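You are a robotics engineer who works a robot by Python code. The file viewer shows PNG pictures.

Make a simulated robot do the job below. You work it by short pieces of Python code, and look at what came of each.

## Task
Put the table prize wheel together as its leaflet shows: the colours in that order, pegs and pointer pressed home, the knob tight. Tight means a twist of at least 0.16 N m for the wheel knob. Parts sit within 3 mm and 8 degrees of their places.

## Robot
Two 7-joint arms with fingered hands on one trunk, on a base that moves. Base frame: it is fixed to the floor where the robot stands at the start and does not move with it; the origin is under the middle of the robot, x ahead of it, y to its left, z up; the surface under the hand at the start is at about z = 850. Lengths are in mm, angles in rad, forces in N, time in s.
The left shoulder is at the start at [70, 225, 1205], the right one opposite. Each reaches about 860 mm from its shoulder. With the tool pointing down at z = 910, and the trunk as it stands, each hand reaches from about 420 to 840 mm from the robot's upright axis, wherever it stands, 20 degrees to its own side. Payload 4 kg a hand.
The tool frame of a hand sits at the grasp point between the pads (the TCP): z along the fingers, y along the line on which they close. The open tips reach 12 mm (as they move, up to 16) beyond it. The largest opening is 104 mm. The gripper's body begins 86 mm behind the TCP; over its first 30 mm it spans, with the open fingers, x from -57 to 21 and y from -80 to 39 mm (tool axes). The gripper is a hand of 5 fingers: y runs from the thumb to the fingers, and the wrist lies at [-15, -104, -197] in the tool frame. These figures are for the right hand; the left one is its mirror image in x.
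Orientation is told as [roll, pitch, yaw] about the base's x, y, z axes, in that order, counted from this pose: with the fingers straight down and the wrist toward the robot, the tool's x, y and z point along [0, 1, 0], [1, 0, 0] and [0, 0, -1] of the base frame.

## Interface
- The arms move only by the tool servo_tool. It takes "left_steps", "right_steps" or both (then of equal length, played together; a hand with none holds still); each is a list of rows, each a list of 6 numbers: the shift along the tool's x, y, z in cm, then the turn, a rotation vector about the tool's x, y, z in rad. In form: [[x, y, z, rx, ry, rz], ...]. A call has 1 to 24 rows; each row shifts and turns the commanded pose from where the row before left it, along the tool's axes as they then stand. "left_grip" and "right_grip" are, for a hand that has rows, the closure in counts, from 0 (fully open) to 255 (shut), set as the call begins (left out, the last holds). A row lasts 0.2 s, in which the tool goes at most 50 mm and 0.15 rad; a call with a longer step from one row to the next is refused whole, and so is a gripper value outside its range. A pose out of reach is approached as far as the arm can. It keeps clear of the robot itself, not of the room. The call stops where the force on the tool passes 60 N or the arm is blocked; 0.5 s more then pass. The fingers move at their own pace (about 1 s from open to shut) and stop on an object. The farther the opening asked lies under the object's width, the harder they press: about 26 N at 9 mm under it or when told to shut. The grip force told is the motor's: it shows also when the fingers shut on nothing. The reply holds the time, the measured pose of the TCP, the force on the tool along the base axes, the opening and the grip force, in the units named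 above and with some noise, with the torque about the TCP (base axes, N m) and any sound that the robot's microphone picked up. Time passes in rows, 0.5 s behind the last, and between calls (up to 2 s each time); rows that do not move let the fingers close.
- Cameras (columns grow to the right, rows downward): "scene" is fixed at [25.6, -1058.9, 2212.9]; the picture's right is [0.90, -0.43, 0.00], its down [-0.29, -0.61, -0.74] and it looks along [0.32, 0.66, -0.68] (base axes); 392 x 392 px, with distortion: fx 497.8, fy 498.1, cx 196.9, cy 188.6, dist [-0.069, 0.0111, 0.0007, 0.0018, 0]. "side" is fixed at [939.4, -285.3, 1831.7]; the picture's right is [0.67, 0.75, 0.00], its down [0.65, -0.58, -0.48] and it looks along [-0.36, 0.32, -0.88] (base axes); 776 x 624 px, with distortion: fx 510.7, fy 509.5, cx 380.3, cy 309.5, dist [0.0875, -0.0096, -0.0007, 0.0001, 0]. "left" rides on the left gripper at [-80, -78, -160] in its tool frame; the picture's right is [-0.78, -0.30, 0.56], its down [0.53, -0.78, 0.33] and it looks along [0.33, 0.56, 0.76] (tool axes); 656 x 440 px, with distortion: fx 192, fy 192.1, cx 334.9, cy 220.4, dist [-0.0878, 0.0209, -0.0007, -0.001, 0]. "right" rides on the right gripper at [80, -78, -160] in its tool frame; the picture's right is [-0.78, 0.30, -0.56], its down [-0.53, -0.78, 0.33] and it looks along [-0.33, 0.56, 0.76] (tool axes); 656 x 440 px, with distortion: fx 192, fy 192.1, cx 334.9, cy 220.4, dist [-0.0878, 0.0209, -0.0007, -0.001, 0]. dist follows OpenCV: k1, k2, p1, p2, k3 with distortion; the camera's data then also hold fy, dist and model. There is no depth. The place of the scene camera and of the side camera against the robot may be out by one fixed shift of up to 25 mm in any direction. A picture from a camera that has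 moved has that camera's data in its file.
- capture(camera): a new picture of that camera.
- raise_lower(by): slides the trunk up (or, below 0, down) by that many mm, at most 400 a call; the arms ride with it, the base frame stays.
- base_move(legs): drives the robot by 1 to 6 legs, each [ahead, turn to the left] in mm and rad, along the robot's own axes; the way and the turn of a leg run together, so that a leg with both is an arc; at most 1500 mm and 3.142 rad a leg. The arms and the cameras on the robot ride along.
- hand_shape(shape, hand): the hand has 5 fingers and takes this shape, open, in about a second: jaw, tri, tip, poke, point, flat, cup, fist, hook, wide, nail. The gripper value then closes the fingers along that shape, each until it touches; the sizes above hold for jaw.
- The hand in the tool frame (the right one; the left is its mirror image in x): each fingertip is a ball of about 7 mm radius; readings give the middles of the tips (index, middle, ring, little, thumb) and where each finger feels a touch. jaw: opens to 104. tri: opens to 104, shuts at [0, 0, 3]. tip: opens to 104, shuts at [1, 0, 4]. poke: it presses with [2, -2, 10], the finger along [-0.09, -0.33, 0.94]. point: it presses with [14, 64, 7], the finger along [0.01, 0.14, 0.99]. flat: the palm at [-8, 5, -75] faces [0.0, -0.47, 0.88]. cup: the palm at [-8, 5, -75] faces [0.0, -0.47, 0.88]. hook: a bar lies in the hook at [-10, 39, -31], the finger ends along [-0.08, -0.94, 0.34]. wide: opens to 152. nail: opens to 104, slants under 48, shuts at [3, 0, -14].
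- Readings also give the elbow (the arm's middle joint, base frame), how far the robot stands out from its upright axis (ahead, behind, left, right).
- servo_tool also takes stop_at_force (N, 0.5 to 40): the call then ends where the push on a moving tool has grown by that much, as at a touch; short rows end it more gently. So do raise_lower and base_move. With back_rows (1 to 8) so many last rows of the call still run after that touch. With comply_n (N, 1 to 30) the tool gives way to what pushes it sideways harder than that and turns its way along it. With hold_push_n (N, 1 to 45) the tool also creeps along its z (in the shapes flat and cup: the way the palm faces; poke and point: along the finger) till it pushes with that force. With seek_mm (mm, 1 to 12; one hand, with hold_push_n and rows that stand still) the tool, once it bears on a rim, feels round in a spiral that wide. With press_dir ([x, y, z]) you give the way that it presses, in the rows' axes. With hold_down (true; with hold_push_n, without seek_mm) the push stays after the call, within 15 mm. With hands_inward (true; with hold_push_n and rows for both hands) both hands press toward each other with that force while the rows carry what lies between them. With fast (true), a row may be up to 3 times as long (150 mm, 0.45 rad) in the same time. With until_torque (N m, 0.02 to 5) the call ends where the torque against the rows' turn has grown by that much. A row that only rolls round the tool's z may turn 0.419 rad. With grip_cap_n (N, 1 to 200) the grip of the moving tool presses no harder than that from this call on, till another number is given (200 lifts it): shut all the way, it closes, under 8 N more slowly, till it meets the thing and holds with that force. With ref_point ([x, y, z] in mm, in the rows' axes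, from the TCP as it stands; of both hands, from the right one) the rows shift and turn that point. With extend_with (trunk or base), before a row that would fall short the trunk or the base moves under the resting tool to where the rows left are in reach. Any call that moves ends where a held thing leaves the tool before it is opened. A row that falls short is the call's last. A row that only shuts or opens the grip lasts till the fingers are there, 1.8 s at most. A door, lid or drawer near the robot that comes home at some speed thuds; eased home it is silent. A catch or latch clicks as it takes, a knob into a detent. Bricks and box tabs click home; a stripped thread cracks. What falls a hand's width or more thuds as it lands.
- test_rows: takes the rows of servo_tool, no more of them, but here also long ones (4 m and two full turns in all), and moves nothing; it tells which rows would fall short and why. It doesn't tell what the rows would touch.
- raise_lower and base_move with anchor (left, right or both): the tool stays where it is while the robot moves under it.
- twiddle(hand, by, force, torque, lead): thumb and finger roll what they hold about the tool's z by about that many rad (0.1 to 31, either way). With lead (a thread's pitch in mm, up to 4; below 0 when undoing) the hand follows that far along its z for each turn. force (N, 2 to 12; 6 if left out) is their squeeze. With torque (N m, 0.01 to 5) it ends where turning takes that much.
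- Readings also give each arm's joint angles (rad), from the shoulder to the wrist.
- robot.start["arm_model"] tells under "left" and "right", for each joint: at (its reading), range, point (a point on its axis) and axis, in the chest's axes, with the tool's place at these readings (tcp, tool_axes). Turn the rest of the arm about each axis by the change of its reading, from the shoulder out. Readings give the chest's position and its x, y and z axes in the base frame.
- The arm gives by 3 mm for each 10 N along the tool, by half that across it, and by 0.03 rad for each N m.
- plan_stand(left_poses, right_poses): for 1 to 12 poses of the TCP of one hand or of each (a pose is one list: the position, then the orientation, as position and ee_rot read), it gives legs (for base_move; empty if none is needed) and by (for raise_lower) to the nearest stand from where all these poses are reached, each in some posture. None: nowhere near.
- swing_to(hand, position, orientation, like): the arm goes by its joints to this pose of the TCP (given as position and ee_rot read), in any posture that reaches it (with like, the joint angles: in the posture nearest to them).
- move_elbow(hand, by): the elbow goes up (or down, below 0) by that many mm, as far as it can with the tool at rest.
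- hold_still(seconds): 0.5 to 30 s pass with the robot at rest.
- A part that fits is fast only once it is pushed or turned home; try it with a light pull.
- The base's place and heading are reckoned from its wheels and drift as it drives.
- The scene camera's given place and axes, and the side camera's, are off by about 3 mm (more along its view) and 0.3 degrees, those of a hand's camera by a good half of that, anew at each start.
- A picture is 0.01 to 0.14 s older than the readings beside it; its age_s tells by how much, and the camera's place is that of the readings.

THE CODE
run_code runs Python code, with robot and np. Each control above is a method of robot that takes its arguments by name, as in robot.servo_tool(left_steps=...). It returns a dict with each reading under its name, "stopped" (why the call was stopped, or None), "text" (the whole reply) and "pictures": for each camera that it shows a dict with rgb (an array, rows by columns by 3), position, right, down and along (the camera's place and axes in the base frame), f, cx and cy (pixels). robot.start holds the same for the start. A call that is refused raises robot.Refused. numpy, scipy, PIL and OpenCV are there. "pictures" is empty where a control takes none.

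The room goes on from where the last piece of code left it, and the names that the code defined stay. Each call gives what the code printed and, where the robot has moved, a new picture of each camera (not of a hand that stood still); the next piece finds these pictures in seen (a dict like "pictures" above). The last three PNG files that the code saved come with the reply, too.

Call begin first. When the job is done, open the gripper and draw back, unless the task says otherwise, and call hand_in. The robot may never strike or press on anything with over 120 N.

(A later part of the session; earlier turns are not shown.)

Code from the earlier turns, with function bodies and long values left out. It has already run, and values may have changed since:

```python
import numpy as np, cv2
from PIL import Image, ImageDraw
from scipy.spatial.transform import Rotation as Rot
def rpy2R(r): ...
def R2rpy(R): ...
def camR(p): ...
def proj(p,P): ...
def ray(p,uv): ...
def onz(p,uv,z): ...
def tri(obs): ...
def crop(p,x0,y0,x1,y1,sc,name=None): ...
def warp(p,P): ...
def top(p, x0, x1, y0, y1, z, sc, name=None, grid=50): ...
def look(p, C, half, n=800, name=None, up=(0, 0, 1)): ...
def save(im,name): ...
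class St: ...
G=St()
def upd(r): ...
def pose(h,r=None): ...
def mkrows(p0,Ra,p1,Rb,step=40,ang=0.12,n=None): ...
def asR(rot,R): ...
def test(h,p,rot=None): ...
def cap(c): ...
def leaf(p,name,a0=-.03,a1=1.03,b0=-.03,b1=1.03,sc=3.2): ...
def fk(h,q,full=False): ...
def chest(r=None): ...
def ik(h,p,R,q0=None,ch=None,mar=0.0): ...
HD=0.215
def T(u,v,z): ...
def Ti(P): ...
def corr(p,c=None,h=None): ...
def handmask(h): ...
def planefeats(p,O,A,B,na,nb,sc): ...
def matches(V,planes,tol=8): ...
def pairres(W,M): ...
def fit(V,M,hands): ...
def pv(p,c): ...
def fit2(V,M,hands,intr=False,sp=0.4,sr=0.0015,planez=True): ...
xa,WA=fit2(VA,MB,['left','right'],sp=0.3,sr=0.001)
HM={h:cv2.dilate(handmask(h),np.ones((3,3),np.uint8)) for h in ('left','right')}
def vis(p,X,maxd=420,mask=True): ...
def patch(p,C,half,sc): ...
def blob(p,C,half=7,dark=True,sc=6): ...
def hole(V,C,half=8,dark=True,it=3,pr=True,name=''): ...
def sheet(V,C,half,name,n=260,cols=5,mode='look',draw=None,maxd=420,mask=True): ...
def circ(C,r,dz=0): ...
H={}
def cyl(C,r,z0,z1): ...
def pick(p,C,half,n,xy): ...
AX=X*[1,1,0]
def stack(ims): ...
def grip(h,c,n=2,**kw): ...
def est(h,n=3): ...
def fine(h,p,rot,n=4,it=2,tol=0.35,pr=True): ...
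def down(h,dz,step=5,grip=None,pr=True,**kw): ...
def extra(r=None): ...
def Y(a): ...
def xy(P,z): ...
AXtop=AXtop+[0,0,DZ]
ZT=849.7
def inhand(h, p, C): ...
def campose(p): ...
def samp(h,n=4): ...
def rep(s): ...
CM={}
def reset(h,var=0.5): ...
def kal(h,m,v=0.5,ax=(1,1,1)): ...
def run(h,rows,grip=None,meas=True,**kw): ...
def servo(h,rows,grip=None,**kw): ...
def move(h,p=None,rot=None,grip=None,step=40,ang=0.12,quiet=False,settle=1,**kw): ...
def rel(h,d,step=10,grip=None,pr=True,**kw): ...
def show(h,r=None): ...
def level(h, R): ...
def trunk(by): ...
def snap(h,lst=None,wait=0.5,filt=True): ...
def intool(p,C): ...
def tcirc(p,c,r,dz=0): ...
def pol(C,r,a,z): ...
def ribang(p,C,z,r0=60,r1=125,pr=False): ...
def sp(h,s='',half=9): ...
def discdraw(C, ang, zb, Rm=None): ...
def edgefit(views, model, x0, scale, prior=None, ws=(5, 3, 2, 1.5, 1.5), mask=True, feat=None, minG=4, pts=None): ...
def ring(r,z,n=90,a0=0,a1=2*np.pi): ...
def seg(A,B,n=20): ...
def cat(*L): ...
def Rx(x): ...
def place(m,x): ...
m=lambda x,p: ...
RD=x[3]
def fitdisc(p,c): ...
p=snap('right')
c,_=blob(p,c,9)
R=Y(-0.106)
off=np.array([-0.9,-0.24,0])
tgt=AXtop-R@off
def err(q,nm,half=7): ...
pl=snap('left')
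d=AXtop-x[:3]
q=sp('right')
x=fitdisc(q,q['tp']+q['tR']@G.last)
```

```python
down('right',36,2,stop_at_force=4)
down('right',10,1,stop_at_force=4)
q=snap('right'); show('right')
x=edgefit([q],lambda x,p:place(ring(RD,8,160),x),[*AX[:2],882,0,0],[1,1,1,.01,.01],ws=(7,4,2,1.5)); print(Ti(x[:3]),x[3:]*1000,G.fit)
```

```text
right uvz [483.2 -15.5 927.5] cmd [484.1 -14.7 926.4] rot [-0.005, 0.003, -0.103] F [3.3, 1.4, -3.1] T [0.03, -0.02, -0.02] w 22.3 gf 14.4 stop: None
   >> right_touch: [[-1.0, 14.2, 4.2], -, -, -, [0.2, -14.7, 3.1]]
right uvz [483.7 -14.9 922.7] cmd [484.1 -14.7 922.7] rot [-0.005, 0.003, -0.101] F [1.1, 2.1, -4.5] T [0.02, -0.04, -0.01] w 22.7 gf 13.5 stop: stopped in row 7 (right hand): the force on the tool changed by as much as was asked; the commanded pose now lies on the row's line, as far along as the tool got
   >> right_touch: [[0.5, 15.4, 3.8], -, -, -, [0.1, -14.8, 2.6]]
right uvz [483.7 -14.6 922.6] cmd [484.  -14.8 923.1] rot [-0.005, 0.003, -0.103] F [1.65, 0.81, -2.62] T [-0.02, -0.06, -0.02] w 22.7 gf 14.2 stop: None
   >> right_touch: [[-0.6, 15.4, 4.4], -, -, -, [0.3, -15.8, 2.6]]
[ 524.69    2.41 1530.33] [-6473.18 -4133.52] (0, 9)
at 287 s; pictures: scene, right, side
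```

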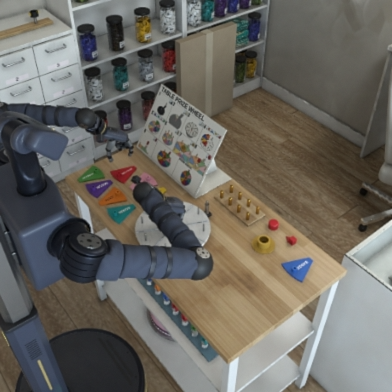

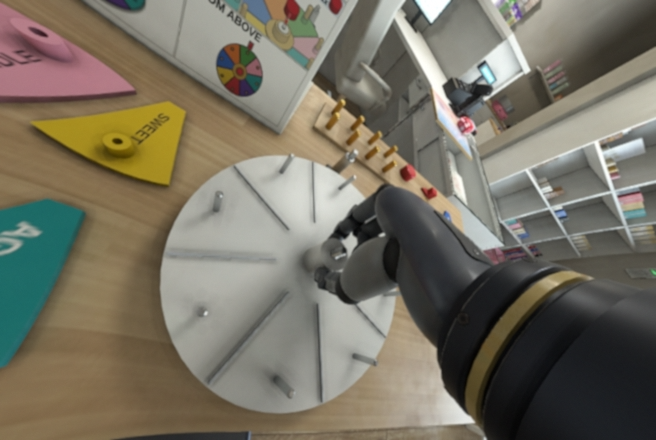

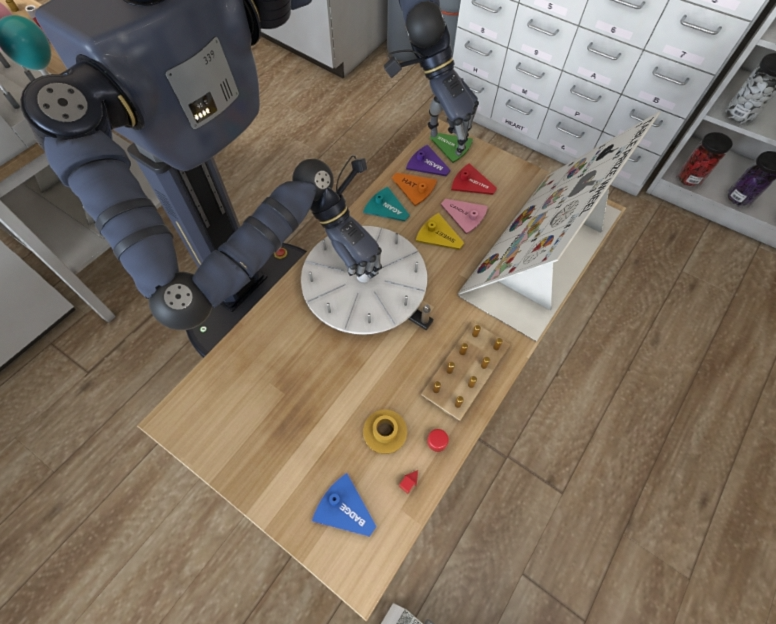

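```python
rel('right',[0.4,0.2,-2],step=1); rel('right',[0,0,-1.5],step=1); upd(robot.hold_still(seconds=0.5)); show('right')
grip('right',120,4); show('right')
down('right',-75,10)
VD=[]
snap('right',VD)
move('right',T(480,-200,1000),Y(0.6),quiet=True); snap('right',VD)
move('right',T(520,-330,1030),Y(0.2),quiet=True); snap('right',VD)
move('left',T(500,170,1000),Y(-0.6),quiet=True); snap('left',VD)
move('left',T(560,120,1000),Y(0.2),quiet=True); snap('left',VD)
def fitrim(V,z0=882,zr=8,r=None,c0=None):
    c0=AX if c0 is None else c0
    x=edgefit(V,lambda x,p:place(rimside(x,p,r or RD,zr),x),[c0[0],c0[1],z0,0,0],[1,1,1,.01,.01],prior=[3,3,3,.03,.03],ws=(4,3,2,1.5)); return x
def rimside(x,p,r,zr):
    P,Tn=ring(r,zr,180); W=P@Rx(np.r_[0,0,0,0,0.]).T; k=((p['position']-np.r_[AX[:2],0]-W)[:,:2]*W[:,:2]).sum(1)<-500
    return P[k],Tn[k]
for q in VD:
    x=fitrim([q]); print(q['hand'],Ti(x[:3]),x[3:]*1000,G.fit,ribang(q,x[:3],x[2]+10))
x=fitrim(VD); print(Ti(x[:3]),x[3:]*1000,G.fit)
```

```text
right uvz [482.8 -13.8 922.9] cmd [484.3 -14.6 921.6] rot [-0.004, 0.001, -0.101] F [0.7, -0.5, 2.3] T [0.02, -0.01, 0.01] w 22.8 gf 14.1 stop: None
   >> right_touch: [[0.5, 15.0, 4.1], -, -, -, [-0.3, -14.6, 2.7]]
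right uvz [482.9 -13.8 922.7] cmd [484.2 -14.5 922.5] rot [-0.004, 0.001, -0.101] F [-1.1, -0.7, 4.5] T [0.03, 0.0, -0.02] w 22.8 gf 14.1 stop: None
   >> right_touch: [[0.2, 15.4, 3.5], -, -, -, [0.5, -15.2, 3.5]]
right uvz [482.9 -13.8 922.7] cmd [484.2 -14.5 922.5] rot [-0.004, 0.001, -0.101] F [0.75, -1.17, 4.34] T [0.01, -0.03, 0.0] w 22.8 gf 14.1 stop: None
   >> right_touch: [[-0.4, 14.8, 3.6], -, -, -, [-0.3, -15.3, 4.3]]
right uvz [483.2 -13.8 923.3] cmd [484.2 -14.5 922.5] rot [-0.004, 0.003, -0.101] F [0.02, 0.05, -0.32] T [0.03, 0.01, 0.0] w 55.6 gf 0.0 stop: None
right uvz [483.  -14.5 994.6] cmd [484.  -14.5 996.1] rot [-0.005, 0.003, -0.101] F [0.1, -1.0, -0.2] T [0.06, 0.0, 0.03] w 56.0 gf 0.1 stop: None
right [484.41 -15.68 885.72] [-1.37 -0.53] (131, 0.02) (np.float64(19.775), array([20.2, 20.3, 20.8, 17.8]))
right [482.83 -14.48 885.03] [2.34 0.32] (127, 0.07) (np.float64(19.074999999999996), array([19.2, 19.6, 20. , 19.9, 18.2, 18.4, 18.6, 18.7]))
right [484.54 -13.55 885.21] [-2.92  1.72] (51, 0.12) (np.float64(18.45), array([18.4, 18.5, 18.6, 18.3]))
left [483.42 -15.56 883.23] [1.89 0.62] (129, 0.12) (np.float64(19.375), array([20.1, 20.1, 20.1, 18.5, 18.4, 18.3, 19.6, 19.9]))
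left [482.97 -15.07 884.63] [ 4.31 -2.27] (99, 0.12) (np.float64(19.8), array([20.1, 20.3, 18.6, 20.2]))
[483.71 -15.7  884.62] [15.2   7.68] (539, 0.25)
at 303 s; pictures: scene, right, left, side
```

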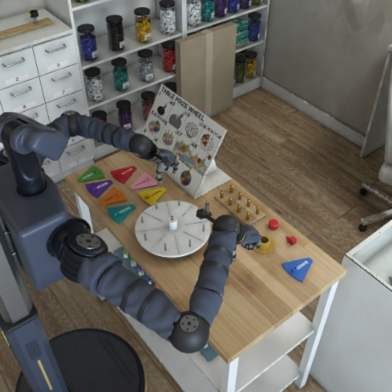

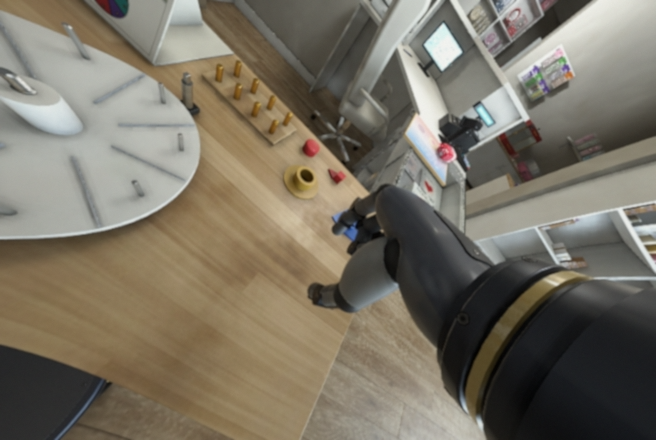

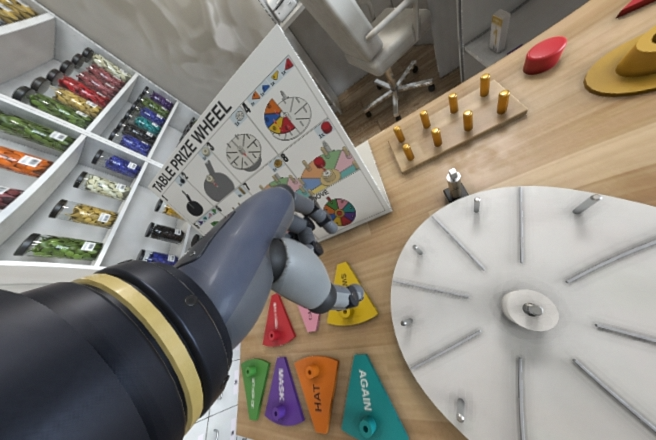

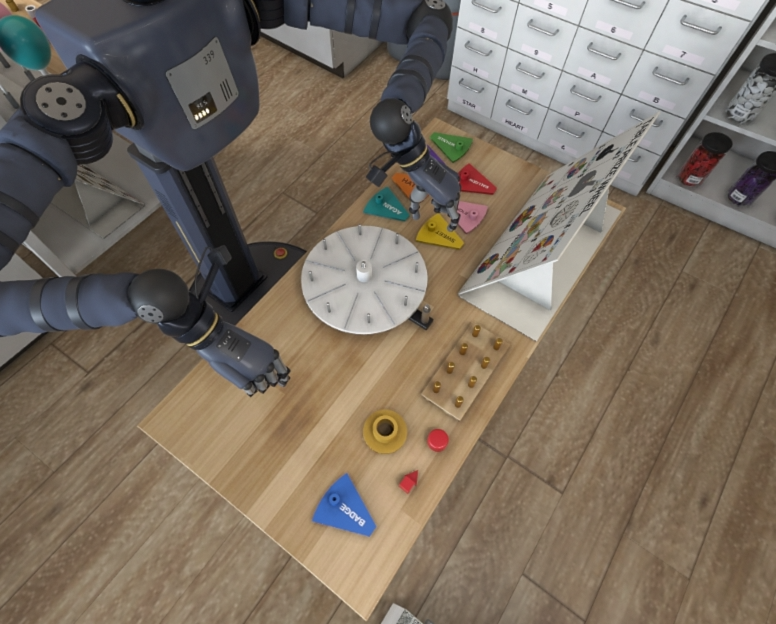

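```python
RP=112.2; ZD=884.8
WP=[134.0,1.6,29.0]
def wedge(z=6,WPx=None,n=24):
    Ro,d,xi=WPx or WP; s,c=np.sin(np.pi/8),np.cos(np.pi/8)
    yi=(xi*s-d)/c; ao=np.pi/8-np.arcsin(d/Ro); xo,yo=Ro*np.cos(ao),Ro*np.sin(ao)
    m=cat(ring(Ro,z,n,-ao*0.93,ao*0.97),seg([xo,yo,z],[xi,yi,z],n),seg([xi,yi,z],[xi,-yi,z],5),seg([xi,-yi,z],[xo,-yo,z],n))
    return m[0]-[RP,0,0],m[1]
def wsil(x,p,x0=None,WPx=None):
    # outline against the background: top edge where the side faces away, bottom edge where it faces the camera
    P,Tn=wedge(6,WPx); x0=x if x0 is None else x0
    W,Wt=place((P,Tn),x0); nrm=np.cross(Wt,Rx(x0)[:,2]); face=((p['position']-W)*nrm).sum(1)>0
    P=P.copy(); P[face,2]=0
    return place((P,Tn),x)
def chroma(im):
    f=im.astype(np.float32)+8; f=cv2.GaussianBlur(f,(0,0),0.4); return np.dstack([f/f.sum(2,keepdims=True)*400, f.mean(2)*0.4])
WY={}
for nm in ('teal','purple','yellow','red','blue','orange','green','pink'):
    a0=0 if nm in('orange','green','pink') else np.pi
    V=[p for p in WA if vis(p,H[nm],340)]
    x0=np.r_[H[nm][:2],ZT,0,0,a0]
    f=lambda y,p:wsil(np.r_[H[nm][:2],ZT,0,0,y[0]],p,x0,list(y[1:]))
    y=edgefit(V,f,[a0,*WP],[.01,1,1,1],ws=(6,4,2,1.5),feat=chroma); WY[nm]=y[0]; print(nm,len(V),np.degrees(y[0]),y[1:],G.fit)
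```

```text
teal 5 179.10225036454312 [133.45   2.08  28.59] (359, 0.25)
purple 6 180.62225851765857 [133.14   1.82  28.54] (412, 0.15)
yellow 6 180.6207788817819 [134.14   1.59  28.18] (422, 0.26)
red 5 185.28224154707658 [133.11   2.2   28.56] (312, 0.13)
blue 2 179.94770217639925 [133.42   2.28  28.44] (109, 0.12)
orange 6 0.09921503994841462 [133.01   0.95  27.3 ] (394, 0.28)
green 4 0.5658445884469464 [132.84   1.8   27.69] (245, 0.13)
pink 6 0.647746556884789 [132.97   1.87  28.41] (413, 0.23)
at 303 s; pictures: none, as the robot has not moved
```

```python
WP=[133.0,1.9,28.3]
def pinsil(C,p,r,z0,z1,n=8):
    d=np.r_[C[:2]-p['position'][:2],0]; d/=np.linalg.norm(d); s=np.array([-d[1],d[0],0])
    return cat(seg(xy(C,z0)+s*r,xy(C,z1)+s*r,n),seg(xy(C,z0)-s*r,xy(C,z1)-s*r,n))
def dynmask(h,w=None):
    return HM[h]
G.ang=-3.2; PLACED={}
def wheelmodel(x,p,skip=(),ang0=None):
    c=np.r_[x[:2],0]; L=[place(rimside(x,p,RD,8),np.r_[x[:3],0,0])]
    for k in range(8):
        if k in skip: continue
        C=pol(c,RP,np.radians(x[3]+45*k),0)
        if k in PLACED: 
            P,Tn=ring(9,0,24); L.append((P+xy(C,x[2]+28),Tn))
        else: L.append(pinsil(C,p,3,x[2]+11,x[2]+37))
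    return cat(*L)
def fitwheel(V,skip=(),mask=True,pr=True,ang=None):
    x0=[*AX[:2],ZD,G.ang if ang is None else ang]
    x=edgefit(V,lambda x,p:wheelmodel(x,p,skip),x0,[1,1,1,1],prior=[2,2,1.5,5],ws=(3,2,1.5,1.2),mask=mask)
    if pr: print('wheel',Ti(x[:3]),'ang %.2f'%x[3],G.fit)
    return x
for q in VD: fitwheel([q])
def wmask(p):
    # fingers as seen when pinching
    m=np.zeros((440,656),np.uint8)
    poly=np.array([[0,280],[80,265],[110,250],[175,250],[240,188],[285,180],[312,198],[340,228],[346,245],[358,270],[354,288],[332,296],[318,302],[275,290],[240,350],[225,405],[195,440],[0,440]])
    if p['hand']=='right': poly=np.c_[669-poly[:,0],poly[:,1]]
    cv2.fillPoly(m,[poly.astype(np.int32)],255); return m
def fitwedge(p,x0,pr=True,free=True):
    x0=np.array(x0,float); hb,dd=blob(p,x0[:3]+Rx(x0)@[0,0,19.4],6); huv=proj(p,hb)
    pts=lambda x:(proj(p,x[:3]+Rx(x)@[0,0,19.4])-huv)/0.15
    x=edgefit([p],lambda x,p_:wsil(x,p_,x0),x0,[1,1,1,.01,.01,.01],prior=[3,3,1.0,.04,.04,.2] if free else [3,3,.3,.002,.002,.2],ws=(6,4,2,1.5),feat=chroma,mask=wmask(p),pts=pts)
    if pr: print('wedge',Ti(x[:3]),'tilt',x[3:5]*1000,'yaw %.2f'%np.degrees(x[5]),G.fit,'d %.1f'%dd,'tool',intool(p,x[:3]))
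    return x
def wdraw(x): 
    R=Rx(x); return [place(wedge(6),x)[0],place(ring(9,20,30),x)[0]]
def wtool(p,x): return (intool(p,x[:3]),p['tR'].T@Rx(x))
def wworld(p,wt):
    R=p['tR']@wt[1]; n=R[:,2]; t=np.array([-n[1],n[0],0]); R2=Rot.from_rotvec(t).as_matrix().T@R
    return np.r_[p['tp']+p['tR']@wt[0],t[:2],np.arctan2(R2[1,0],R2[0,0])-HD]
def pickwedge(h,nm,g,F=9,zup=1000):
    R=Y(g); c=H[nm]
    move(h,xy(c,max(zup,CM[h][0][2])),R,grip=168,quiet=True); move(h,xy(c,905),R,step=25,quiet=True); level(h,R)
    move(h,xy(c,884),R,step=8,quiet=True); p=snap(h); c2,_=blob(p,c,7); print('seen',Ti(c2-c),'tool',intool(p,c2))
    move(h,xy(c2,868.8),R,step=4,quiet=True); p=snap(h); x=fitwedge(p,np.r_[c2[:2],ZT,0,0,WY[nm]],free=False); show(h)
    grip(h,255,5,grip_cap_n=6); grip(h,255,2,grip_cap_n=F); show(h)
    p=snap(h,wait=0); x=fitwedge(p,x); G.wt=wtool(p,x); ims=[sheet([p],x[:3],90,None,n=500,mask=False,draw=wdraw(x))]
    down(h,-12,4,pr=False); p=snap(h); x=fitwedge(p,wworld(p,G.wt)); G.wt=wtool(p,x)
    upd(robot.hold_still(seconds=2)); p=snap(h,wait=0); x=fitwedge(p,wworld(p,G.wt)); G.wt=wtool(p,x); show(h)
    ims.append(sheet([p],x[:3],90,None,n=500,mask=False,draw=wdraw(x))); save(np.hstack(ims),'a.png')
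pickwedge('left','orange',0.0)
```

```text
wheel [484.36 -15.72 885.71] ang -3.07 (227, 0.08)
wheel [482.84 -14.34 885.13] ang -3.14 (251, 0.08)
wheel [483.9  -14.39 885.73] ang -3.13 (114, 0.09)
wheel [483.33 -15.48 883.09] ang -3.19 (258, 0.08)
wheel [483.12 -14.91 884.61] ang -3.15 (172, 0.09)
seen [ 0.49  0.63 -0.  ] tool [ 0.81  0.62 15.59]
wedge [431.58 287.36 851.38] tilt [-0.5   0.08] yaw 0.58 (53, 0.13) d 6.4 tool [-0.88 -0.57 17.4 ]
left uvz [431.7 288.3 868.5] cmd [432.1 288.3 868.8] rot [-0.003, -0.001, 0.0] F [-0.28, -0.23, -0.04] T [-0.01, 0.0, 0.0] w 33.9 gf 0.1 stop: None
left uvz [431.6 288.2 868.6] cmd [432.1 288.3 868.8] rot [-0.003, -0.001, 0.0] F [-0.32, -0.25, 0.22] T [-0.01, -0.02, 0.01] w 9.1 gf 8.9 stop: None
   >> left_touch: [[-1.3, 9.0, 5.1], -, -, -, [0.5, -7.9, 2.7]]
wedge [430.44 287.4  851.12] tilt [-13.51  22.  ] yaw 0.59 (54, 0.11) d 6.1 tool [-0.83 -1.72 17.66]
wedge [430.08 286.1  864.85] tilt [55.23 72.89] yaw 1.56 (54, 0.14) d 6.1 tool [-2.1  -1.87 15.97]
wedge [429.73 285.32 864.44] tilt [44.67 65.2 ] yaw -0.18 (53, 0.13) d 6.3 tool [-2.8  -2.1  16.34]
left uvz [431.7 288.6 881.4] cmd [431.8 288.2 880.8] rot [-0.004, -0.001, 0.0] F [0.09, 0.11, -0.25] T [-0.03, -0.07, 0.01] w 9.1 gf 8.9 stop: None
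   >> left_touch: [[-1.8, 8.6, 4.4], -, -, -, [-1.2, -8.0, 3.2]]
at 317 s; pictures: scene, left, side, a.png
```

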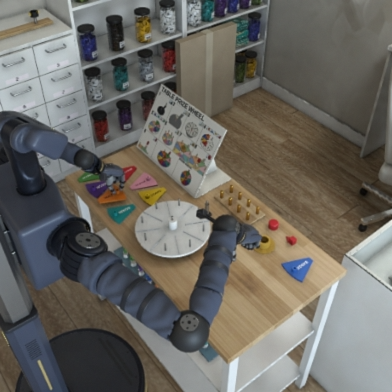

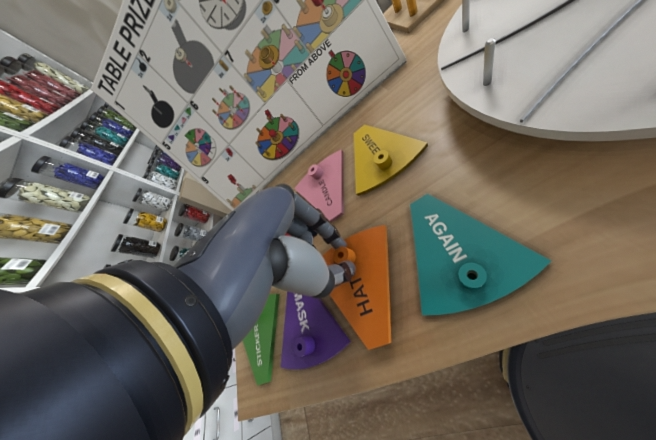

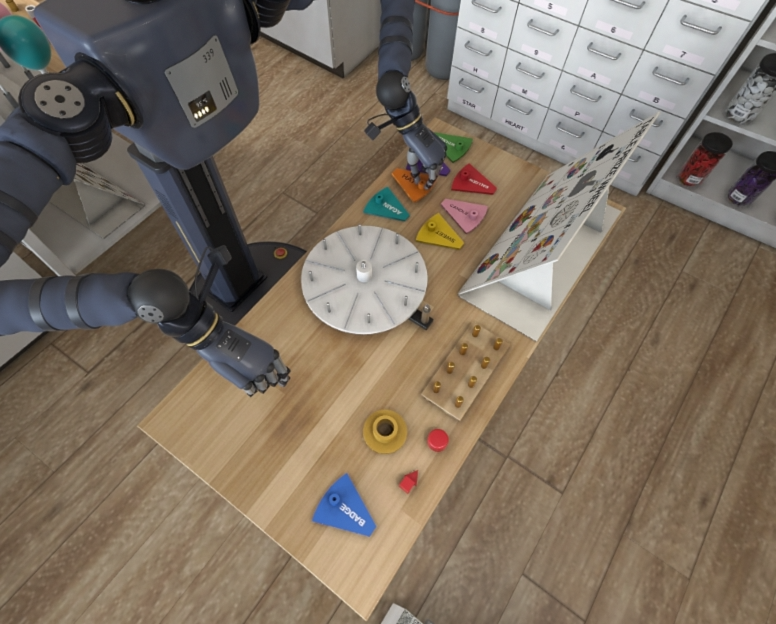

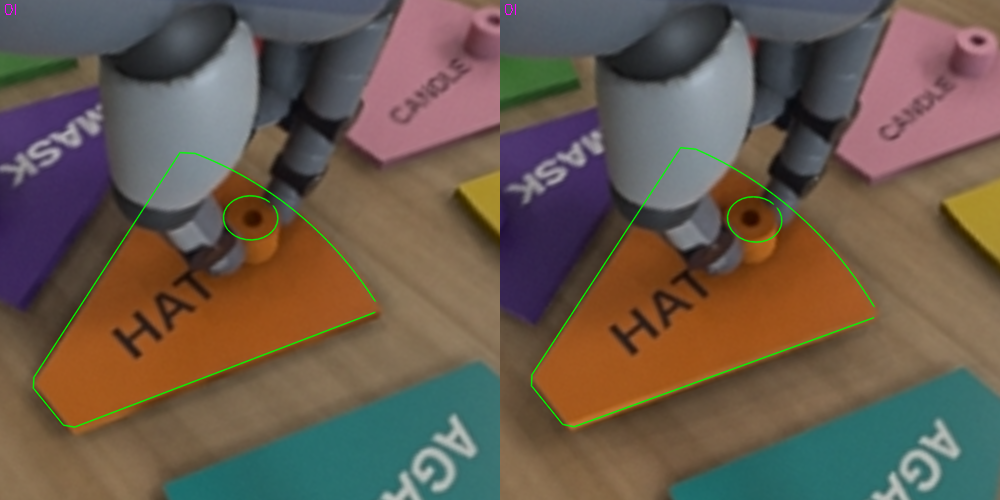

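```python
p=snap('left',wait=0); x=wworld(p,G.wt)
x0=np.r_[p['tp']+p['tR']@[-0.8,-1.5,18.5],0,0,0.01]
a=sheet([p],x0[:3]-T(25,0,0),75,None,n=750,mask=False)
b=sheet([p],x0[:3]-T(25,0,0),75,None,n=750,mask=False,draw=wdraw(x0)+[place(wedge(0),x0)[0]])
save(np.hstack([a,b]),'a.png')
```

```text
at 317 s; pictures: a.png
```

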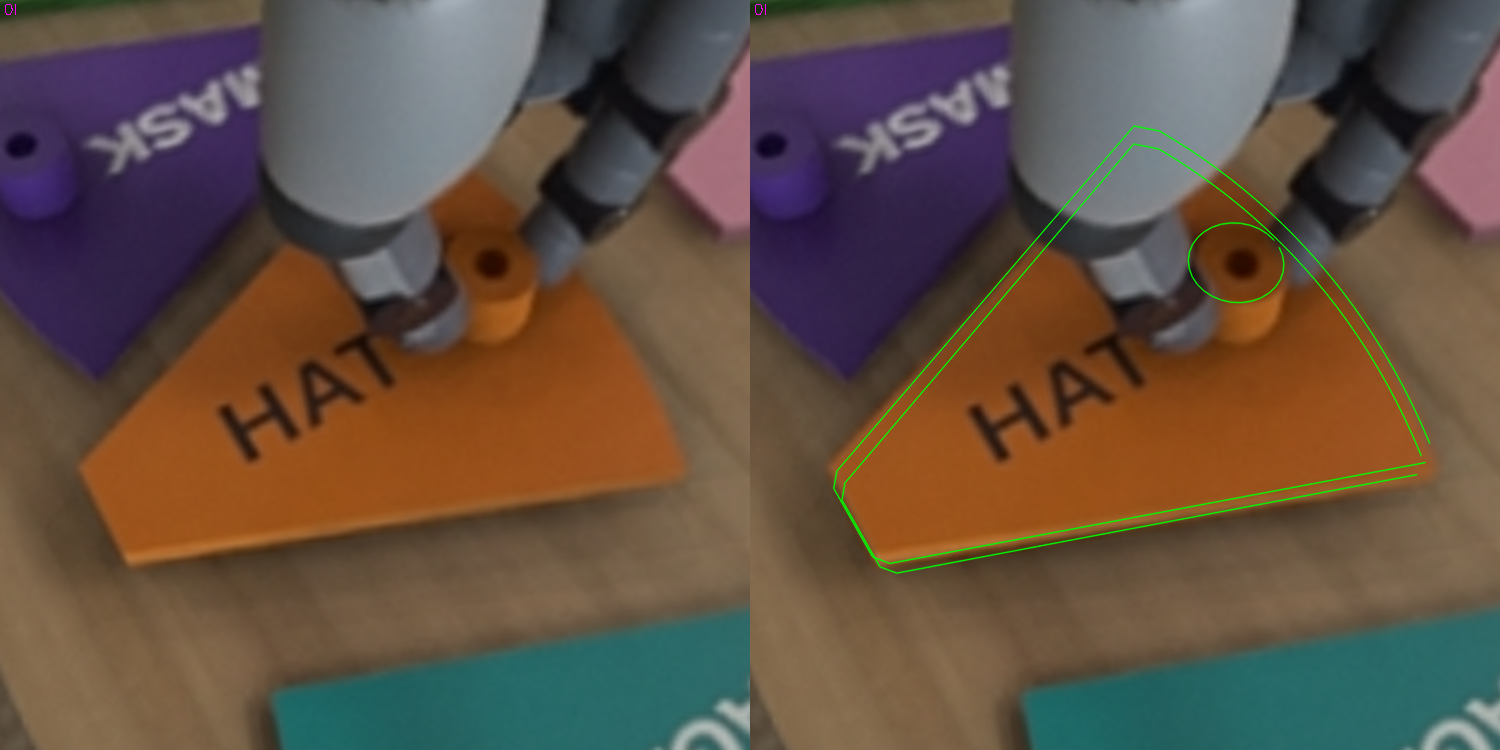

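```python
TSC=3
def wplane(p,x,x0=-75,x1=-8,hw=13):
    a=np.arange(x0,x1,1/TSC); b=np.arange(-hw,hw,1/TSC)
    L=np.stack(np.broadcast_arrays(a[None,:],b[:,None],6.0),-1); P=L@Rx(x).T+x[:3]
    return warp(p,P).astype(np.float32).mean(2),L,P
TMP={}
for nm in WY:
    x=np.r_[H[nm][:2],ZT,0,0,WY[nm]]; c=x[:3]+Rx(x)@[-40,0,6]
    V=[p for p in WA if all(vis(p,x[:3]+Rx(x)@[a,0,6],340) for a in (-70,-40,-12))]
    V.sort(key=lambda p:np.linalg.norm(p['position']-c)); 
    ims=[wplane(p,x)[0] for p in V[:3]]; ims=[(i-i.mean())/i.std() for i in ims]; TMP[nm]=np.mean(ims,0)
save(np.clip(128+40*np.vstack([np.hstack([TMP[n] for n in list(TMP)[i:i+4]]) for i in (0,4)]),0,255).astype(np.uint8),'b.png')
def textpts(p,x,nm,m):
    out=[]; Tm=TMP[nm]; im,L,P=wplane(p,x,-81,-2,19); hp=lambda i:i-cv2.GaussianBlur(i,(0,0),9)
    im=hp(im); Tm=hp(Tm)
    for a0,a1 in ((-66,-48),(-54,-36),(-42,-24),(-32,-15)):
        t=Tm[9:-9,int((a0+75)*TSC):int((a1+75)*TSC)]
        if t.std()<0.5: continue
        w=im[9+18-12:-9-18+12,int((a0+81)*TSC)-12:int((a1+81)*TSC)+12]
        r=cv2.matchTemplate(w,t,cv2.TM_CCOEFF_NORMED); i,j=np.unravel_index(r.argmax(),r.shape)
        if r[i,j]<0.72 or not(0<i<r.shape[0]-1 and 0<j<r.shape[1]-1): continue
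        sub=lambda a,b,c:0.5*(a-c)/(a-2*b+c)
        dy=(i+sub(*r[i-1:i+2,j])-12)/TSC; dx=(j+sub(*r[i,j-1:j+2])-12)/TSC
        Lm=np.array([(a0+a1)/2,0,6]); uv=proj(p,x[:3]+Rx(x)@(Lm+[dx,dy,0]))
        if m[int(uv[1]),int(uv[0])]==0: out.append((Lm,uv))
    return out
def fitwedge(p,x0,nm,pr=True,free=True,hole=True,m=None,zsd=0.7):
    x=np.array(x0,float); x00=x.copy(); m=wmask(p) if m is None else m
    for it,ws in enumerate([(6,4,2),(2,1.5)]):
        ob=[]
        if hole:
            hb,dd=blob(p,x[:3]+Rx(x)@[0,0,19.4],6); ob=[(np.array([0,0,19.4]),proj(p,hb))]*3
        if it: ob+=textpts(p,x,nm,m)
        Lm=np.array([o[0] for o in ob]).reshape(-1,3); uv=np.array([o[1] for o in ob]).reshape(-1,2)
        sd=np.array([4,4,zsd,.06,.06,.2] if free else [4,4,.7,.002,.002,.2])
        pts=lambda y:np.r_[np.tile(((proj(p,y[:3]+Lm@Rx(y).T)-uv)/(0.7 if it else 1.5)).ravel(),8) if len(ob) else [],np.tile((y-x00)/sd/3,9)]
        xs=x.copy(); x=edgefit([p],lambda y,p_:wsil(y,p_,xs),x,[1,1,1,.01,.01,.01],ws=ws,feat=chroma,mask=m,pts=pts)
    res=np.linalg.norm(proj(p,x[:3]+Lm@Rx(x).T)-uv,axis=1)[2 if hole else 0:] if len(ob) else []
    if pr: print('wedge',Ti(x[:3]),'tilt',(x[3:5]*1000).round(0),'yaw %.2f'%np.degrees(x[5]),G.fit,'pts',np.round(res,1),'tool',intool(p,x[:3]))
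    return x
for nm in ('teal','yellow'):
    fitwedge(p,np.r_[H[nm][:2],ZT,0,0,WY[nm]],nm,zsd=1.5)
x=fitwedge(p,x0,'orange'); x=fitwedge(p,x,'orange'); G.wt=wtool(p,x)
sheet([p],x0[:3]-T(25,0,0),75,'a.png',n=750,mask=False,draw=wdraw(x)+[place(wedge(0),x)[0]])
```

```text
wedge [367.43 197.53 851.04] tilt [-2. 10.] yaw 179.08 (77, 0.11) pts [0.2 0.3 0.3 0.3 0.4] tool [-90.53 -64.42  30.03]
wedge [516.74 202.32 849.64] tilt [ 2. -3.] yaw 180.62 (77, 0.12) pts [0.1 0.3 0.3 0.3] tool [-85.73  84.89  31.56]
wedge [429.77 286.25 863.46] tilt [ 1. 65.] yaw 0.37 (54, 0.42) pts [0.3 0.8 0.6 0.3] tool [-1.86 -2.06 17.32]
wedge [429.68 286.21 863.57] tilt [-1. 69.] yaw 0.55 (54, 0.47) pts [0.3 0.8 0.6 0.3] tool [-1.9  -2.15 17.21]
at 317 s; pictures: b.png, a.png
```

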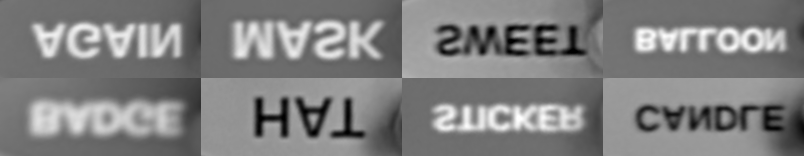

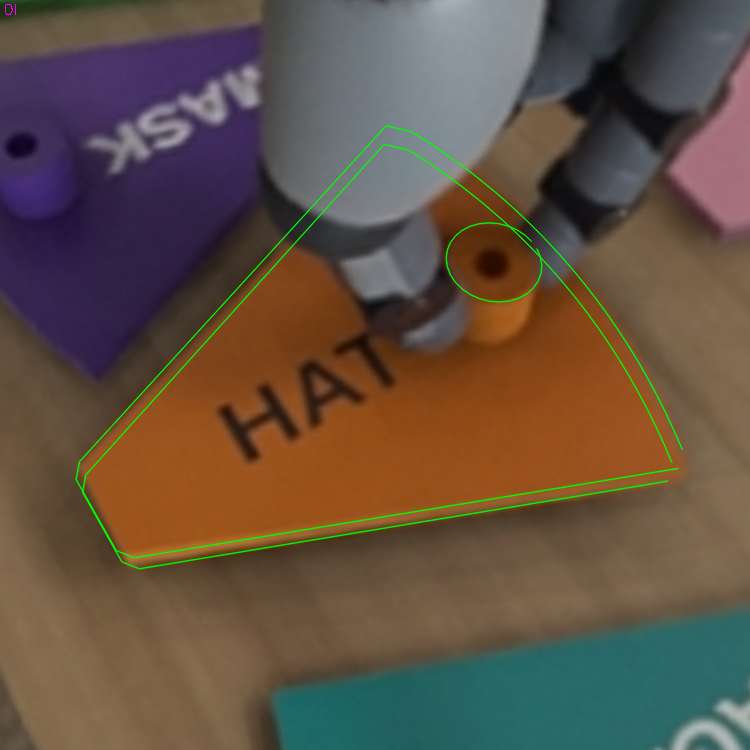

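```python
for tx,dz in ((0,0),(0.06,0),(0.06,-3),(-0.06,-3)):
    xi=x.copy(); xi[3]=tx; xi[2]+=dz; y=fitwedge(p,xi,'orange',zsd=4,pr=False); y=fitwedge(p,y,'orange',zsd=4)
sheet([p],x0[:3]-T(25,0,0),75,'a.png',n=750,mask=False,draw=wdraw(y)+[place(wedge(0),y)[0]])
```

```text
wedge [429.71 286.22 863.58] tilt [-0. 68.] yaw 0.48 (54, 0.42) pts [0.3 0.8 0.5 0.3] tool [-1.89 -2.12 17.19]
wedge [429.7  286.2  863.58] tilt [-1. 67.] yaw 0.47 (54, 0.43) pts [0.3 0.8 0.6 0.3] tool [-1.91 -2.13 17.19]
wedge [429.74 286.21 863.6 ] tilt [ 0. 66.] yaw 0.41 (54, 0.41) pts [0.3 0.8 0.5 0.3] tool [-1.9  -2.1  17.18]
wedge [429.68 286.2  863.53] tilt [-2. 69.] yaw 0.50 (54, 0.42) pts [0.3 0.8 0.6 0.3] tool [-1.91 -2.15 17.25]
at 317 s; pictures: a.png
```

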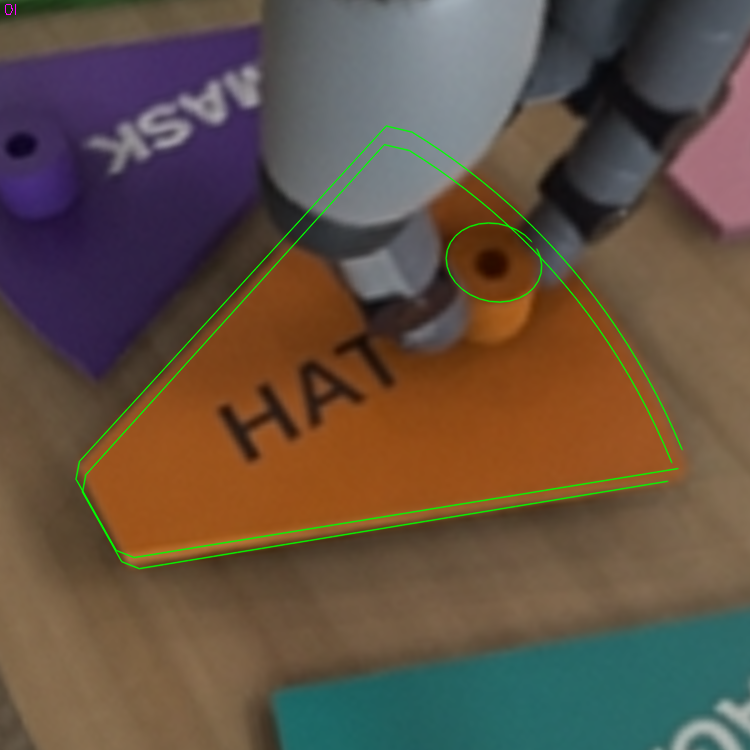

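```python
def showob(p,box,sc,name,extra_=None):
    x0_,y0_,x1_,y1_=box; im=np.ascontiguousarray(crop(p,*box,sc))
    for ok,uv,n in G.ob[:1]:
        for o,q in zip(ok,uv):
            if o: cv2.circle(im,(int((q[0]-x0_+.5)*sc),int((q[1]-y0_+.5)*sc)),2,(0,255,0),-1)
    if extra_ is not None:
        for q in proj(p,extra_): cv2.circle(im,(int((q[0]-x0_+.5)*sc),int((q[1]-y0_+.5)*sc)),1,(0,0,255),-1)
    save(im,name)
showob(p,(300,210,410,360),8,'a.png',wsil(y,p)[0])
```

```text
at 317 s; pictures: a.png
```

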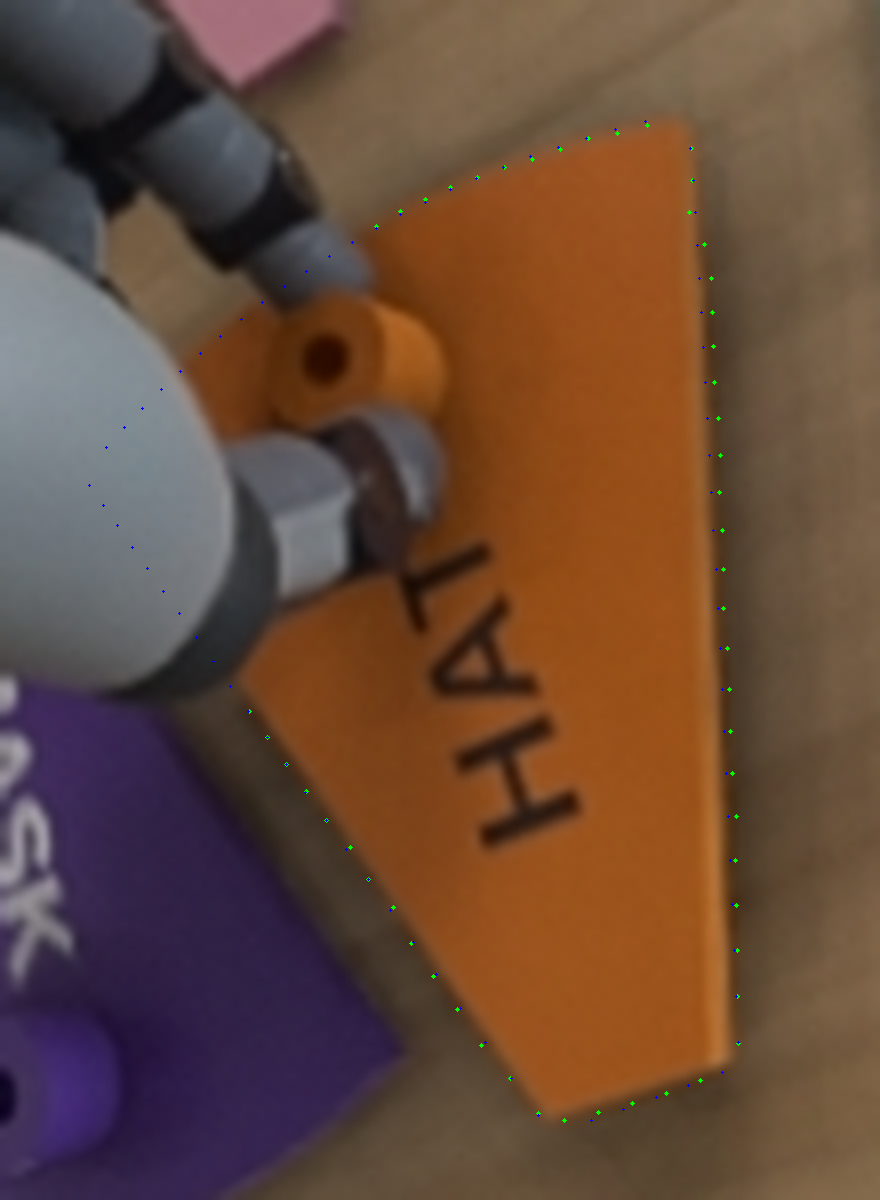

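```python
def rgbf(im): return im.astype(np.float32)
for nm in ('teal','purple','yellow','red','blue','orange','green','pink'):
    V=[q for q in WA if vis(q,H[nm],340)]
    x0=np.r_[H[nm][:2],ZT,0,0,WY[nm]]
    f=lambda y,p:wsil(np.r_[H[nm][:2],ZT,0,0,y[0]],p,x0,list(y[1:]))
    y=edgefit(V,f,[WY[nm],*WP],[.01,1,1,1],ws=(2,1.5,1.2),feat=rgbf); print(nm,len(V),np.degrees([y[0],WY[nm]]),y[1:],G.fit)
chroma0=chroma; chroma=rgbf
y=fitwedge(p,x,'orange',zsd=4,pr=False); y=fitwedge(p,y,'orange',zsd=4)
showob(p,(300,210,410,360),8,'a.png',wsil(y,p)[0])
```

```text
teal 5 [179.01 179.1 ] [133.28   1.99  28.27] (326, 0.19)
purple 6 [180.55 180.62] [133.13   1.66  28.12] (412, 0.2)
yellow 6 [180.53 180.62] [132.22   2.    28.35] (411, 0.2)
red 5 [185.33 185.28] [133.08   2.01  28.36] (308, 0.19)
blue 2 [179.73 179.95] [133.17   2.13  28.1 ] (109, 0.16)
orange 6 [0.51 0.1 ] [133.     1.9   27.84] (391, 0.18)
green 4 [0.76 0.57] [133.16   1.75  27.71] (231, 0.22)
pink 6 [0.67 0.65] [132.82   1.96  28.42] (412, 0.19)
wedge [430.8  286.26 862.21] tilt [-17.  21.] yaw -1.21 (54, 0.12) pts [0.3 0.4 0.3 0.2] tool [-1.85 -1.03 18.57]
at 317 s; pictures: a.png
```

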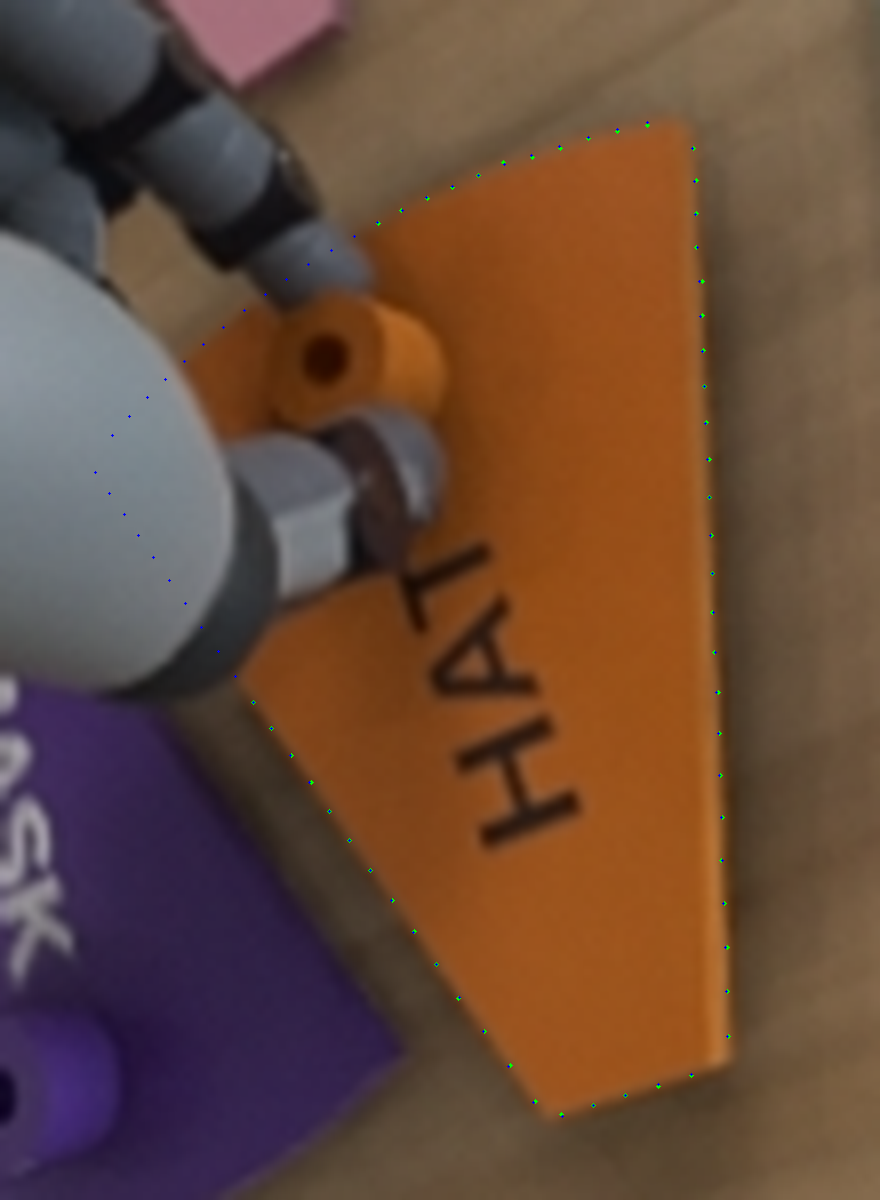

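```python
WY['orange']=np.radians(0.5); G.wt=wtool(p,y)
def wocc(p,x):
    m=wmask(p); uv=proj(p,np.vstack([place(wedge(6),x)[0],place(wedge(0),x)[0]])); hull=cv2.convexHull(uv.astype(np.int32))
    m2=np.zeros_like(m); cv2.fillPoly(m2,[hull],255); return np.maximum(m,cv2.dilate(m2,np.ones((11,11),np.uint8)))
def wtarget(xw,k,z): return xy(pol(xw,RP,np.radians(xw[3]+45*k),0),z),np.radians(xw[3]+45*k)
def toolfor(C,yaw,wt,tiltfix=1.0):
    Rw=Rot.from_rotvec([0,0,yaw+HD]).as_matrix(); R=Rw@wt[1].T
    return C-R@wt[0],R
def meas(h,nm,k,hole=True,pr=True,name='a.png'):
    p=snap(h); x=fitwedge(p,wworld(p,G.wt),nm,pr=False,zsd=1.5,hole=hole); x=fitwedge(p,x,nm,zsd=1.0,pr=pr,hole=hole); G.wt=wtool(p,x)
    xw=fitwheel([p],skip=(k,),mask=wocc(p,x),pr=pr); G.ang=xw[3]
    C,yaw=wtarget(xw,k,x[2]); dy=(np.degrees(x[5]-yaw)+180)%360-180
    print('  off uv',Ti(x[:3]-C)[:2],'dyaw %.2f'%dy,'over disc %.1f'%(x[2]-xw[2]-8))
    dr=wdraw(x)+[seg(pol(xw,45,np.radians(xw[3]+45*k+s),xw[2]+11),pol(xw,133,np.radians(xw[3]+45*k+s),xw[2]+11),2)[0] for s in (-22.5,22.5)]
    G.im=sheet([p],x[:3]+Rx(x)@[-25,0,0],85,name,n=700,mask=False,draw=dr)
    G.m=(p,x,xw); return p,x,xw
def align(h,k,over,lev=True):
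    p,x,xw=G.m; C,yaw=wtarget(xw,k,xw[2]+8+over); P,R=toolfor(C,yaw,G.wt)
    CM[h][1]=p['tR'].copy(); CM[h][0]=p['tp'].copy()
    move(h,P,R,step=6,ang=0.03,quiet=True)
def carry(h,nm,k,zup=990):
    move(h,xy(CM[h][0],zup),None,step=20,quiet=True)
    C,yaw=wtarget([*AX[:2],ZD,G.ang],k,ZD+8+55); P,R=toolfor(C,yaw,G.wt)
    move(h,xy(P,zup),R,step=22,ang=0.08,quiet=True); move(h,P,R,step=10)
carry('left','orange',1); meas('left','orange',1); align('left',1,38); meas('left','orange',1)
```

```text
left uvz [566.9  60.6 965.7] cmd [566.7  60.8 966.2] rot [0.008, -0.026, 0.752] F [-1.0, -0.3, 0.4] T [0.05, 0.02, -0.01] w 9.6 gf 9.2 stop: None
   >> left_touch: [[-1.1, 7.5, 4.4], -, -, -, [0.3, -8.2, 3.2]]
wedge [567.43  61.63 946.5 ] tilt [ 22. -21.] yaw 42.22 (47, 0.38) pts [0.3 0.7 0.5 0.3] tool [-0.31  0.16 20.27]
wheel [483.22 -14.57 884.51] ang -3.25 (132, 0.09)
  off uv [0.5  1.48] dyaw 0.47 over disc 54.0
wedge [566.87  60.42 930.26] tilt [15.  6.] yaw 43.89 (49, 0.4) pts [0.3 0.8 0.7 0.5] tool [-0.09  0.42 20.68]
wheel [483.47 -15.04 884.87] ang -3.23 (132, 0.18)
  off uv [-0.29  0.72] dyaw 2.12 over disc 37.4
at 325 s; pictures: scene, left, side, a.png
```

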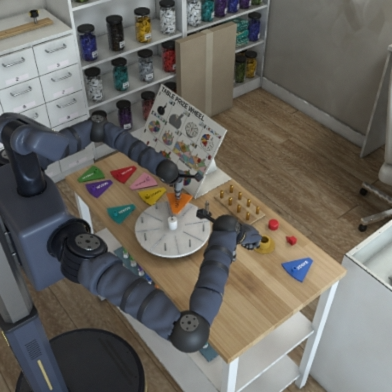

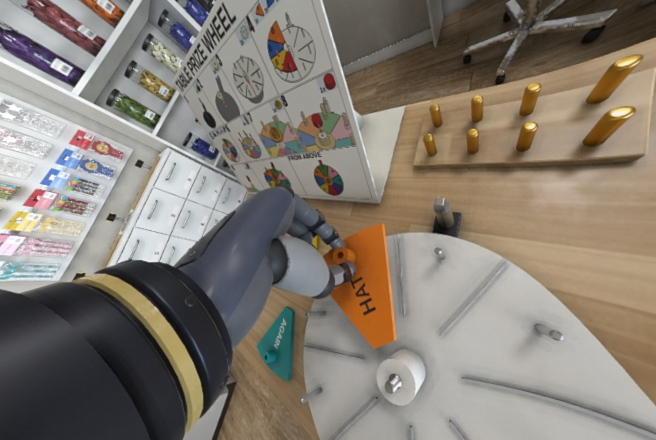

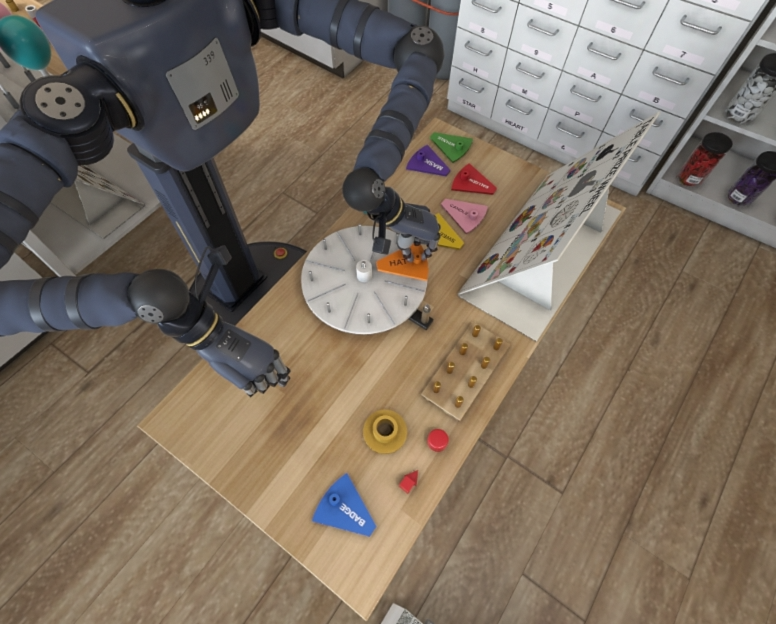

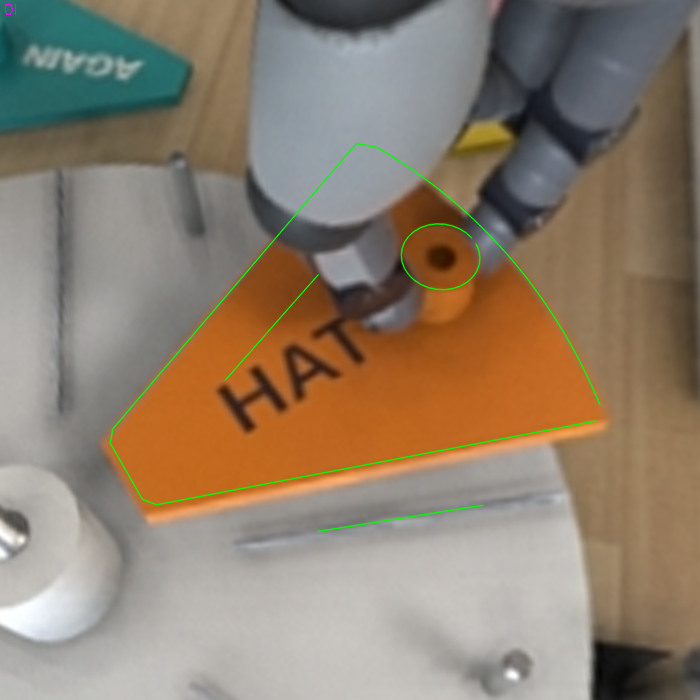

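```python
p,x,xw=G.m
def ycc(im):
    f=cv2.cvtColor(im.astype(np.float32),cv2.COLOR_RGB2YCrCb); return f*np.array([1.0,2.2,2.2],np.float32)
ims=[]
for ft in (rgbf,ycc):
    chroma=ft
    for tx in (0,0.05,-0.05):
        xi=x.copy(); xi[3]+=tx; y=fitwedge(p,xi,'orange',zsd=2,pr=False); y=fitwedge(p,y,'orange',zsd=2)
    showob(p,(315,210,410,360),8,'t.png',wsil(y,p)[0]); ims.append(np.array(Image.open('t.png')))
import os; os.remove('t.png')
save(np.hstack(ims),'a.png')
```

```text
wedge [567.03  60.25 930.68] tilt [25.  1.] yaw 43.54 (48, 0.41) pts [0.3 0.8 0.6 0.4] tool [-0.33  0.43 20.26]
wedge [566.92  60.48 930.4 ] tilt [25.  5.] yaw 43.72 (49, 0.36) pts [0.3 0.8 0.7 0.5] tool [-0.08  0.5  20.55]
wedge [566.98  60.27 930.58] tilt [20.  2.] yaw 43.67 (48, 0.39) pts [0.3 0.8 0.6 0.4] tool [-0.28  0.4  20.36]
wedge [566.69  58.27 932.08] tilt [-27.  20.] yaw 45.36 (54, 0.11) pts [0.2 0.4 0.4 0.4] tool [-1.53 -1.17 18.85]
wedge [566.69  58.26 932.11] tilt [-26.  21.] yaw 45.36 (54, 0.11) pts [0.2 0.4 0.4 0.4] tool [-1.53 -1.17 18.82]
wedge [566.69  58.26 932.09] tilt [-26.  21.] yaw 45.36 (54, 0.11) pts [0.2 0.4 0.4 0.4] tool [-1.53 -1.17 18.85]
at 325 s; pictures: a.png
```

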